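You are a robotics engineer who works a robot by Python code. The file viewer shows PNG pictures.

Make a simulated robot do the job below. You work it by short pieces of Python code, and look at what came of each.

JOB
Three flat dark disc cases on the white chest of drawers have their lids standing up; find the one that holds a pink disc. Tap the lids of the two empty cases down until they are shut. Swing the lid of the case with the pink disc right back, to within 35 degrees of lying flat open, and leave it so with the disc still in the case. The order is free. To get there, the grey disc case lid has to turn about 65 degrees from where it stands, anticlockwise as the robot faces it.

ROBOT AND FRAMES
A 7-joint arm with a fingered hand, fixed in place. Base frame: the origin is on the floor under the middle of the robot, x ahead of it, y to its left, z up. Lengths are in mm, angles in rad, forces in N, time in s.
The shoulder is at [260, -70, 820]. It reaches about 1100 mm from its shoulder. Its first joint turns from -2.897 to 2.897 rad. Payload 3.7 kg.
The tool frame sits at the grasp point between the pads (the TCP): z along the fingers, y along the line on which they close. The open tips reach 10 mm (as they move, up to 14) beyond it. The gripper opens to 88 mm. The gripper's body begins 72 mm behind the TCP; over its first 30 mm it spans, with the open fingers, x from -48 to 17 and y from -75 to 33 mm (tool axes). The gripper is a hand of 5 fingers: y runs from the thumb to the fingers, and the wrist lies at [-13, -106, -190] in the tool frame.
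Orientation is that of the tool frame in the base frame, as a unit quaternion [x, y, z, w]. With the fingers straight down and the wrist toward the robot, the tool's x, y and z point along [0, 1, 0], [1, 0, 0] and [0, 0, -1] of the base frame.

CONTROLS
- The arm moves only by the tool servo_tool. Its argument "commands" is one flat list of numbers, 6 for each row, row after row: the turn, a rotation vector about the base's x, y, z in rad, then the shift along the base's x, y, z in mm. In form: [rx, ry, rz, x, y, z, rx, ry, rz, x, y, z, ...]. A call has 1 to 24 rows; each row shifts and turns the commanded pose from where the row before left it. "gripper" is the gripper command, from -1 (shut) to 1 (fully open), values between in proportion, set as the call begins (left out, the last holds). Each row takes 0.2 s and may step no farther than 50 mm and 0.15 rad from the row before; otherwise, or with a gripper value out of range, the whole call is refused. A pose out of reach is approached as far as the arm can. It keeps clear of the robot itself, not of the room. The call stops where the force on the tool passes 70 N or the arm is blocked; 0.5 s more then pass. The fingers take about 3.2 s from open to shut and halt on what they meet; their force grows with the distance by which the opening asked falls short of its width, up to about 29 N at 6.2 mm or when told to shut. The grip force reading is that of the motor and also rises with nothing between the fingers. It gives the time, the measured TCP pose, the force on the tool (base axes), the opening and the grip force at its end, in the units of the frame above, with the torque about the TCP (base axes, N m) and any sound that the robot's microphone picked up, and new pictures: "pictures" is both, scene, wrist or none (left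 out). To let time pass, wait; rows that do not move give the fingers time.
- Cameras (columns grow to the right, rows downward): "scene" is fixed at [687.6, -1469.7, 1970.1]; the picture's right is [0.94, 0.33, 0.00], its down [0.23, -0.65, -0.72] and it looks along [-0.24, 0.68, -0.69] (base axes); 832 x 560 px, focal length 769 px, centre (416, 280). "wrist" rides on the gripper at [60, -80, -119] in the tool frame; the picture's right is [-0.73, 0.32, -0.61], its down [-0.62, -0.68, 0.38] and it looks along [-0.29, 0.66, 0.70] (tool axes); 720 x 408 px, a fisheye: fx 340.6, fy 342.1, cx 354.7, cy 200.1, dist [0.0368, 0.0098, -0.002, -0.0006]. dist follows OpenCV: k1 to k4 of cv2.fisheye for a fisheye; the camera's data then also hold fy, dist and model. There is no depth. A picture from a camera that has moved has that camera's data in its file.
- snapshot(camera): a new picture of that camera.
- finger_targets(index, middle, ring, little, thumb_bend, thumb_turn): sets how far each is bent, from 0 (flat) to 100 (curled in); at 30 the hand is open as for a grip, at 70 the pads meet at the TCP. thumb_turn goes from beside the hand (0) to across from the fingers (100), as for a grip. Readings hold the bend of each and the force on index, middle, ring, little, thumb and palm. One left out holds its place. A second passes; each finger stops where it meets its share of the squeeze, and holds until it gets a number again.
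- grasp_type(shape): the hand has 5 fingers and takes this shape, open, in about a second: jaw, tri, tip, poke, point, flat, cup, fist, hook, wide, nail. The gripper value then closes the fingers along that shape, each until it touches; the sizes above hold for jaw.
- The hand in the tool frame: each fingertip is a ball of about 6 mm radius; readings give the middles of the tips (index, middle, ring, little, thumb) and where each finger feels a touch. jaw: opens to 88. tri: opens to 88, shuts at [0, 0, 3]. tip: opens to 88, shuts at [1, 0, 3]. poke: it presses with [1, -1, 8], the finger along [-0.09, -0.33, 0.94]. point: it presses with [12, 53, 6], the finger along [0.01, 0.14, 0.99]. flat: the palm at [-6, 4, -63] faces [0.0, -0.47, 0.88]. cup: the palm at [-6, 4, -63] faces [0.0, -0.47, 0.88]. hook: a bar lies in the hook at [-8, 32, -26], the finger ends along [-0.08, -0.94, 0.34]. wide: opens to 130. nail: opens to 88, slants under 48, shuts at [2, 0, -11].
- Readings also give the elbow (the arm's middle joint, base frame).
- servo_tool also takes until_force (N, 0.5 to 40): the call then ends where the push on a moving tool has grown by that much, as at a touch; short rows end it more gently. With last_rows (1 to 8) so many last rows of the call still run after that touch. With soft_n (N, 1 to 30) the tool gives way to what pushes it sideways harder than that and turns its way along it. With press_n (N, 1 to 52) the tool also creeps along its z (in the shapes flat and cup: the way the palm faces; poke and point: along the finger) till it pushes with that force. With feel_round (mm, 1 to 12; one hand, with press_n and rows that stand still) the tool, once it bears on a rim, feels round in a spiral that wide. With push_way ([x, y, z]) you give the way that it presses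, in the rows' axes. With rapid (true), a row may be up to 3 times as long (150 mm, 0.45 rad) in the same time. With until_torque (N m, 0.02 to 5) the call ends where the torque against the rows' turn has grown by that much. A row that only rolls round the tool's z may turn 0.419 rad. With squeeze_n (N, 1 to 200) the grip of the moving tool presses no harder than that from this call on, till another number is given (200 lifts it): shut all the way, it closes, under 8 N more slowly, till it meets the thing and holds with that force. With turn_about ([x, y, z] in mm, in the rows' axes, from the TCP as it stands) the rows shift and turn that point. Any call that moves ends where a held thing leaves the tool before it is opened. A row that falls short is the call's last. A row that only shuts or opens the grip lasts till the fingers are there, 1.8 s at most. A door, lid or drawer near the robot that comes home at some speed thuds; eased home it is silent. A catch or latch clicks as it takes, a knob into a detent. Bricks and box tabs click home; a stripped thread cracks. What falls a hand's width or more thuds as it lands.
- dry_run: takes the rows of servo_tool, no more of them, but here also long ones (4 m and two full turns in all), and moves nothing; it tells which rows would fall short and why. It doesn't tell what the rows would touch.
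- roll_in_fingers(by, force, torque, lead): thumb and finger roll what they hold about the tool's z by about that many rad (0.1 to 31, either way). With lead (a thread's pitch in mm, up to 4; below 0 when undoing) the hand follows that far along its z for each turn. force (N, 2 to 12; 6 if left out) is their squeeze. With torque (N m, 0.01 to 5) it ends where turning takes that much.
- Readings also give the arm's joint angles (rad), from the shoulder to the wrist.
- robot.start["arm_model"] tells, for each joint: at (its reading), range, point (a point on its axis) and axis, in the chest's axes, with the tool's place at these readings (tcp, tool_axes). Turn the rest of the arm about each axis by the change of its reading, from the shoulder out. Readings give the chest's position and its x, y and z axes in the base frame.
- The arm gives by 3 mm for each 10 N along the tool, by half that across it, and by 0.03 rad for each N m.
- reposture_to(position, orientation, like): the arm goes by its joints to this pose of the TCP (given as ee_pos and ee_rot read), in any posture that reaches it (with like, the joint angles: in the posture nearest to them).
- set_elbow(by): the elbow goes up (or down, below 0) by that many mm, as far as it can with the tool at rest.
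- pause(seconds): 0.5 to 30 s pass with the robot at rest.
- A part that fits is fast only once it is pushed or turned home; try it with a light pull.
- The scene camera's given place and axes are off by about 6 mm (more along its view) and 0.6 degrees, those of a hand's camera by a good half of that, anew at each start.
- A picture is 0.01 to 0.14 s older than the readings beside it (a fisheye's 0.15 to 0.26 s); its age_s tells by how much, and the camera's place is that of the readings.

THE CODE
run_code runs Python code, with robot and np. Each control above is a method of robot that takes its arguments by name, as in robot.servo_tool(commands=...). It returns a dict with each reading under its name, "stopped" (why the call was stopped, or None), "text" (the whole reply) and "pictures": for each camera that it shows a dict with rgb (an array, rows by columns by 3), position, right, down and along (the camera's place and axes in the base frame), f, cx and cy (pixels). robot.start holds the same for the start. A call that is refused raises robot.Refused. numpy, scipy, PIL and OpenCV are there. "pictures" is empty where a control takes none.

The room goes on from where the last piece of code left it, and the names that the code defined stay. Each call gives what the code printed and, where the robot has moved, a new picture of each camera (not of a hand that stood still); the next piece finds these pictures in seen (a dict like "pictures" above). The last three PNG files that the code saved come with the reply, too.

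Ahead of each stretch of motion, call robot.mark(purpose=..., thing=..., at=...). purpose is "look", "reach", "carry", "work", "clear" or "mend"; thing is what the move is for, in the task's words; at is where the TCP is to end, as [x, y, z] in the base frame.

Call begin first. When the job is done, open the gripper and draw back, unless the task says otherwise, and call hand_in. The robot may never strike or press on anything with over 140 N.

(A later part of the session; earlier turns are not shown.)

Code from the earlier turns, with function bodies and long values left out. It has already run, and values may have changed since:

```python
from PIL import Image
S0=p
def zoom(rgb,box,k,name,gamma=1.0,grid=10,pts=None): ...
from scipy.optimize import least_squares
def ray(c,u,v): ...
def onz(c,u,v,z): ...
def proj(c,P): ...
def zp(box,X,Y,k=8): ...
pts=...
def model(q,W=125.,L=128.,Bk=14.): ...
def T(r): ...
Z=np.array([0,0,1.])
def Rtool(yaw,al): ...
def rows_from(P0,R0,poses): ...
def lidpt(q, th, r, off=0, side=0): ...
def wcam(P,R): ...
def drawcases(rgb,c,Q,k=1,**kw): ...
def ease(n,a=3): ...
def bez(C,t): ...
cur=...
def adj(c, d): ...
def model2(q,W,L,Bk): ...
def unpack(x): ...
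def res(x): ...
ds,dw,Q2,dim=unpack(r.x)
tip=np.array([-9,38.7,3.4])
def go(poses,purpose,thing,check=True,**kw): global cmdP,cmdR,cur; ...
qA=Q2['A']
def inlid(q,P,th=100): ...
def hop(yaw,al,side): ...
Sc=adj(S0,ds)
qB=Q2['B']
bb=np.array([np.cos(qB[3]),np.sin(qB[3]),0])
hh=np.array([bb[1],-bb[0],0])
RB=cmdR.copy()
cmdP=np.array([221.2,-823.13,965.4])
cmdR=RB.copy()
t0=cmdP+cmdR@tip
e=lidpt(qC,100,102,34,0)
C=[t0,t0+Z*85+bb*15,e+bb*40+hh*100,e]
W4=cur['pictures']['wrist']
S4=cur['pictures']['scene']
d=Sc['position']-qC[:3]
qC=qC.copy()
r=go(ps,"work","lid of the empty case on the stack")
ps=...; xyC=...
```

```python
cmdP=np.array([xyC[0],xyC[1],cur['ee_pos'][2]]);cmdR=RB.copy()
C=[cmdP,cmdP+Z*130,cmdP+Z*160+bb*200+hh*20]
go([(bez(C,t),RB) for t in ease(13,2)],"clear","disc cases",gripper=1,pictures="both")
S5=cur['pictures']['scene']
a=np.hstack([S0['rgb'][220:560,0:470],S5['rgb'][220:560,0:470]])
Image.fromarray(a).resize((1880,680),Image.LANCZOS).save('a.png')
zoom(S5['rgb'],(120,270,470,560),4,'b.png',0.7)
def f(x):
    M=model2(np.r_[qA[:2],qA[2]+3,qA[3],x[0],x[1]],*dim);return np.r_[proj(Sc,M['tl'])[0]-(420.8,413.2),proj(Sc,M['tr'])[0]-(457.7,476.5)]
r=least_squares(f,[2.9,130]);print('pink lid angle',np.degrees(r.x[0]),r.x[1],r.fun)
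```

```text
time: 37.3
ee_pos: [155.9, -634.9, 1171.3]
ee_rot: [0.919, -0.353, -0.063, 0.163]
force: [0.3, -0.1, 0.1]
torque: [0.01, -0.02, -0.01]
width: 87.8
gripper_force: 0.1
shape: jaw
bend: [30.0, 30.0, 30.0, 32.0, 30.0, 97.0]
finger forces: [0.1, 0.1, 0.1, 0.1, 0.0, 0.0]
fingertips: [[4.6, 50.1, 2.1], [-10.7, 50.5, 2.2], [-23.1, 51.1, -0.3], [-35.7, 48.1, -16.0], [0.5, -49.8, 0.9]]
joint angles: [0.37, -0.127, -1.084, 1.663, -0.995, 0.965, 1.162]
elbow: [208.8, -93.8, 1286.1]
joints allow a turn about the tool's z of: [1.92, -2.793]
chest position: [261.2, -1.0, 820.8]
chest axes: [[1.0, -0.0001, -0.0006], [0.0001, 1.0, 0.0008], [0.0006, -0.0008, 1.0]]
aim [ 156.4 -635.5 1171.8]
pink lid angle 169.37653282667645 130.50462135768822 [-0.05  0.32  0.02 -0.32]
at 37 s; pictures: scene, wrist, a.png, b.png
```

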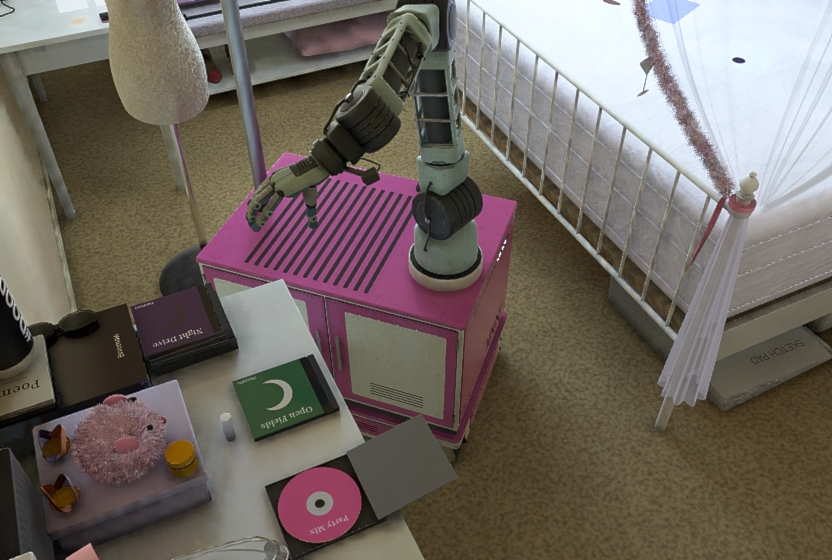

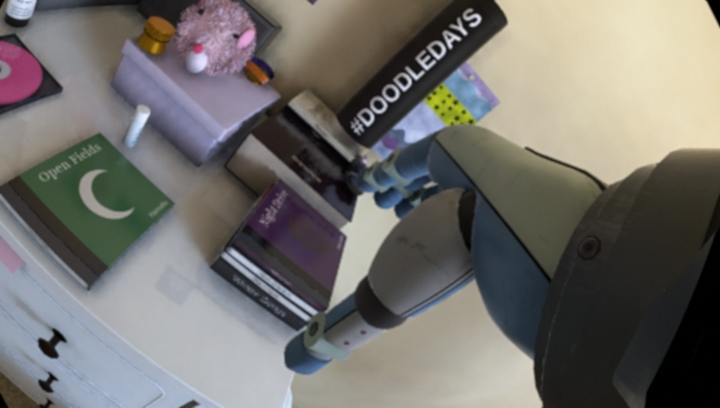

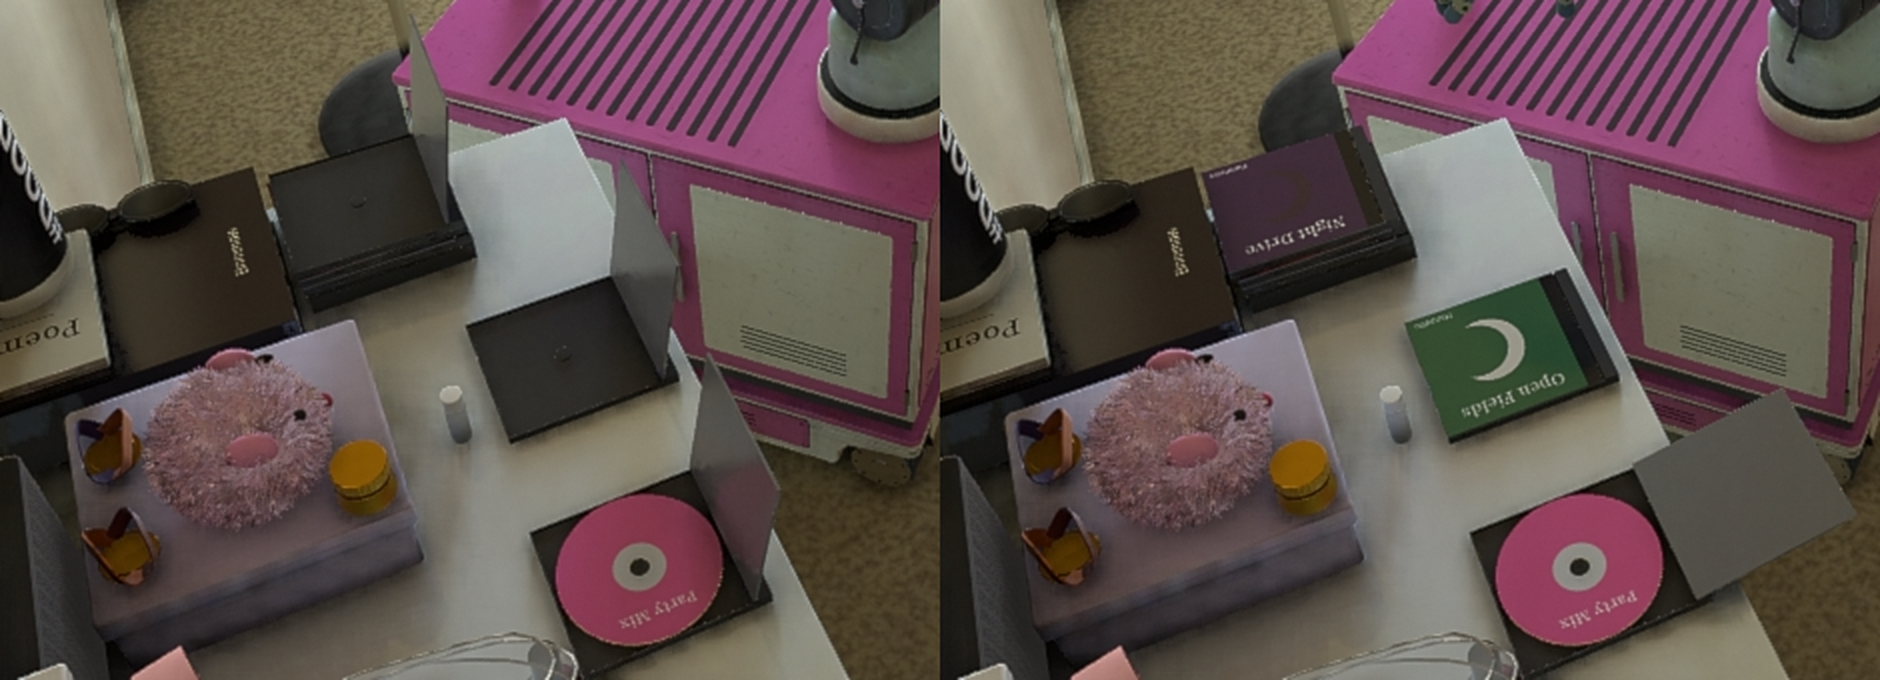

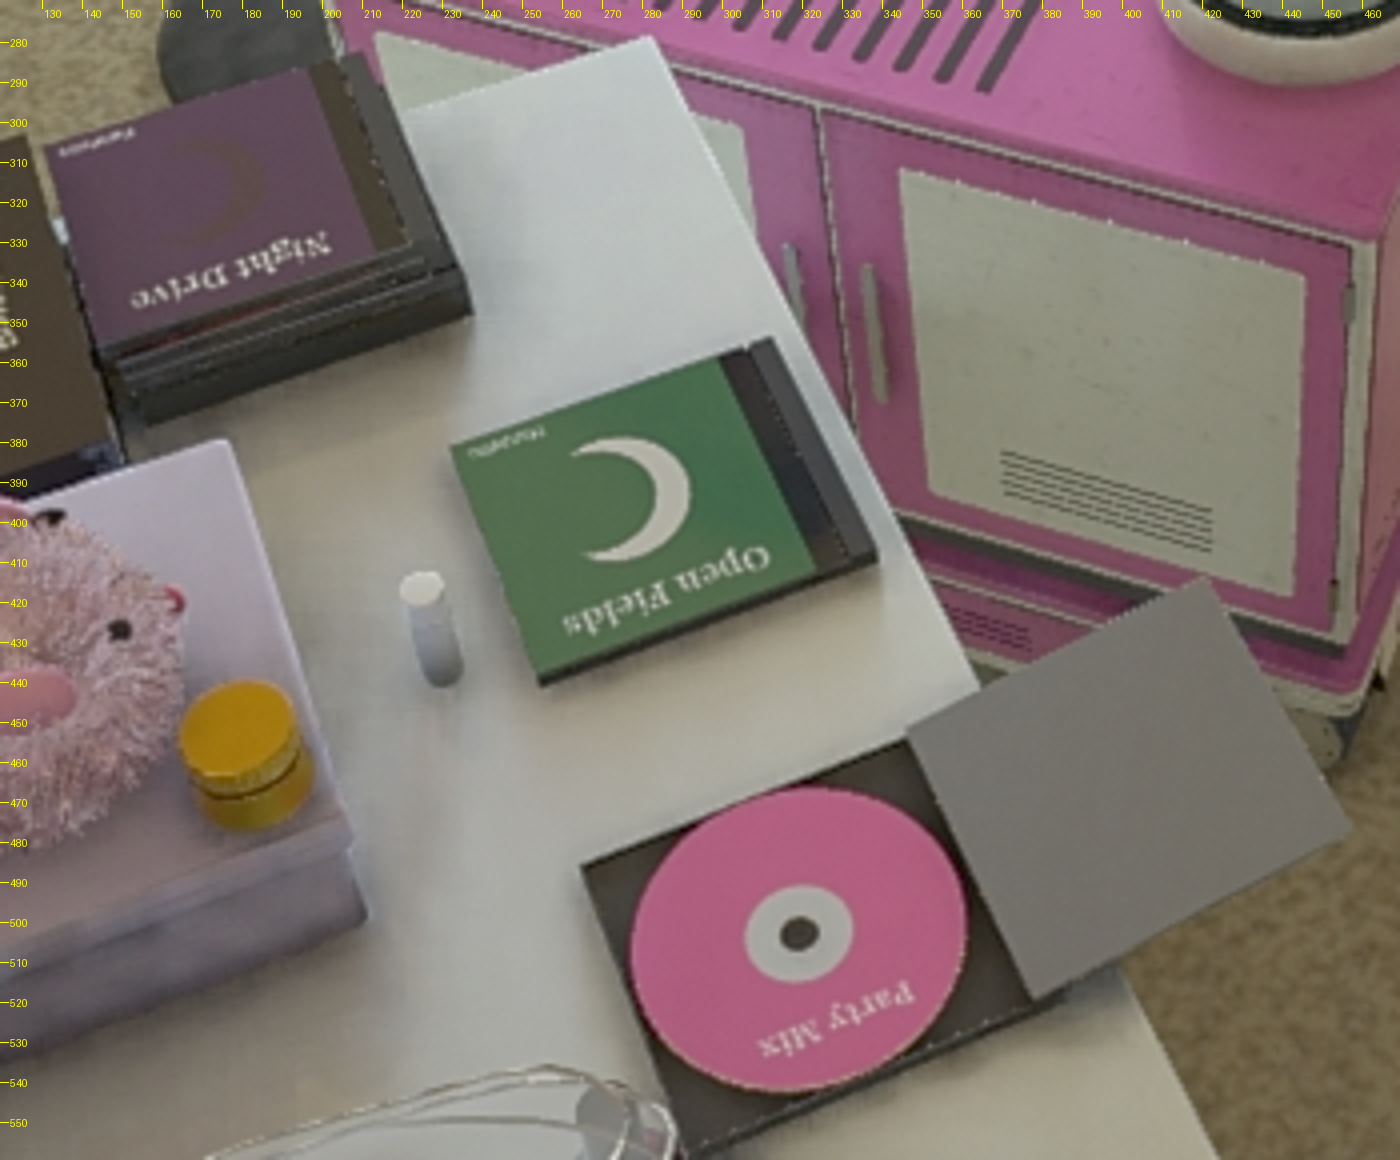

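```python
zoom(S5['rgb'],(120,270,250,385),10,'a.png',0.55,pts=[pts['C'][k] for k in('fl','fr','hl','hr','br')])
zoom(cur['pictures']['wrist']['rgb'],(195,160,370,340),7,'b.png',0.55)
```

```text
at 37 s; pictures: a.png, b.png
```

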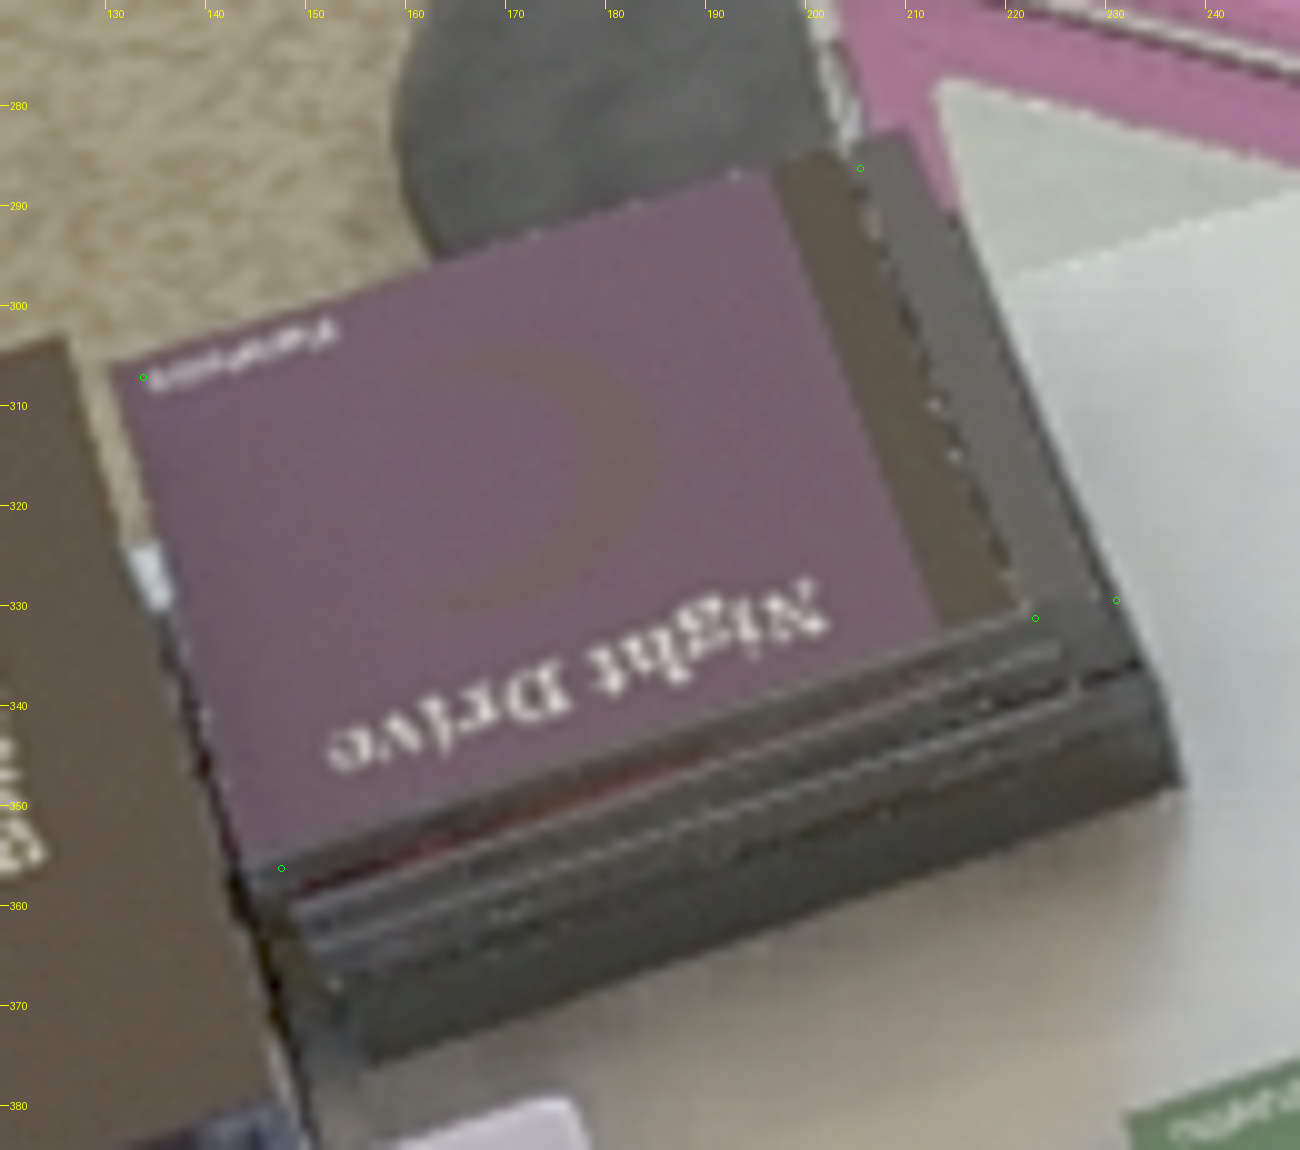

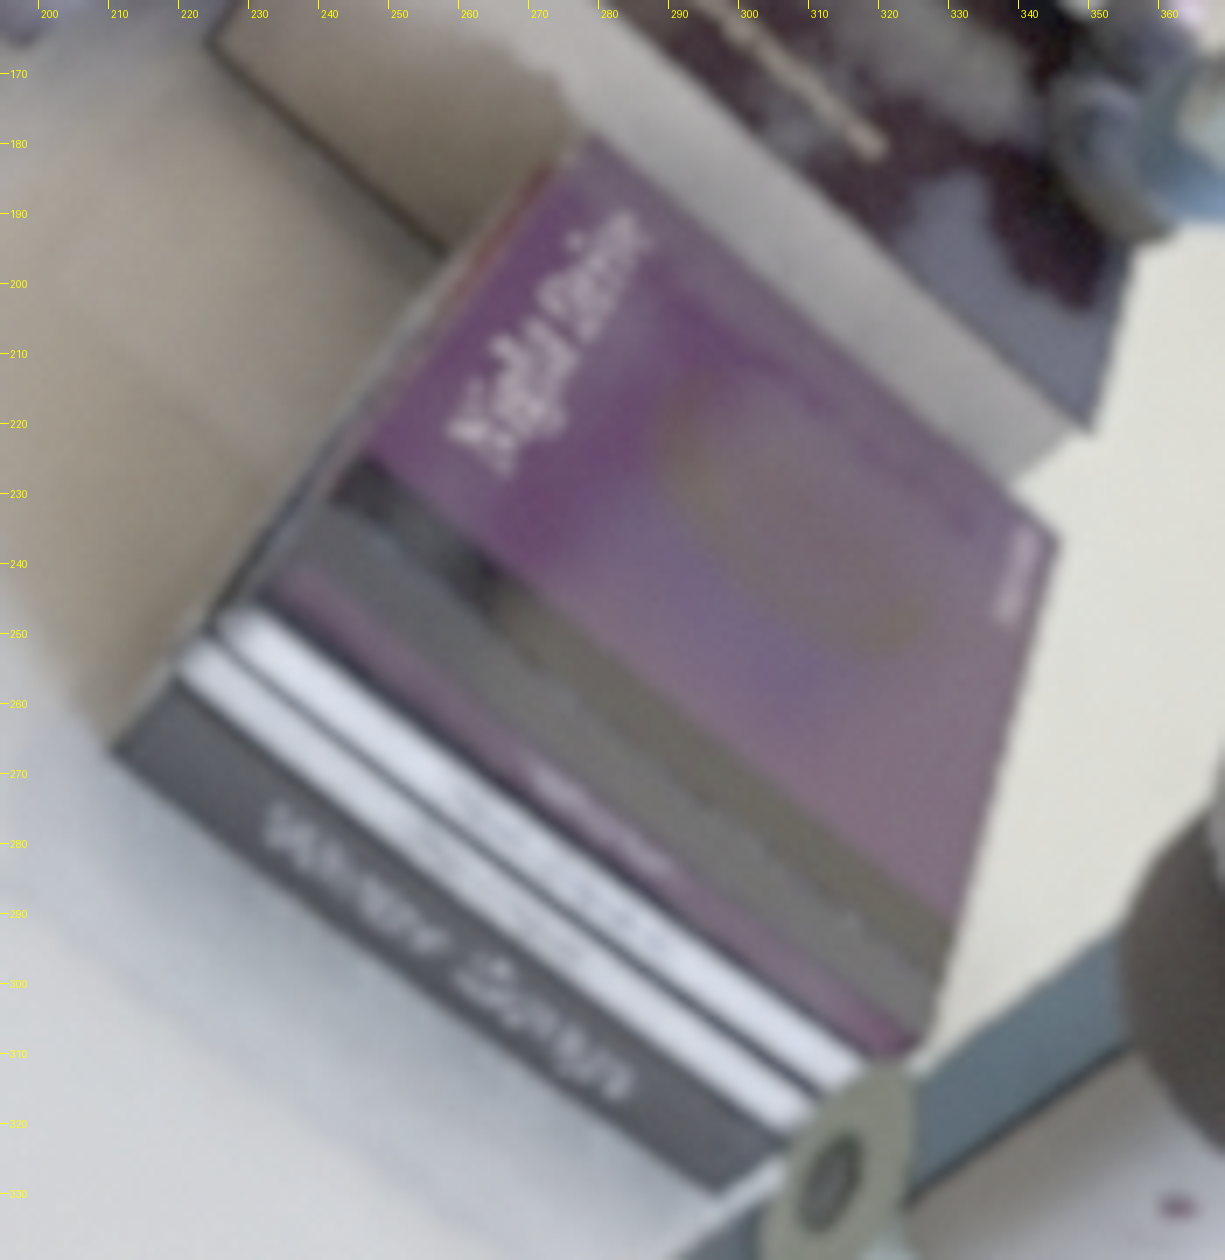

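Request:
hand_in()

```text
Handed in.
```

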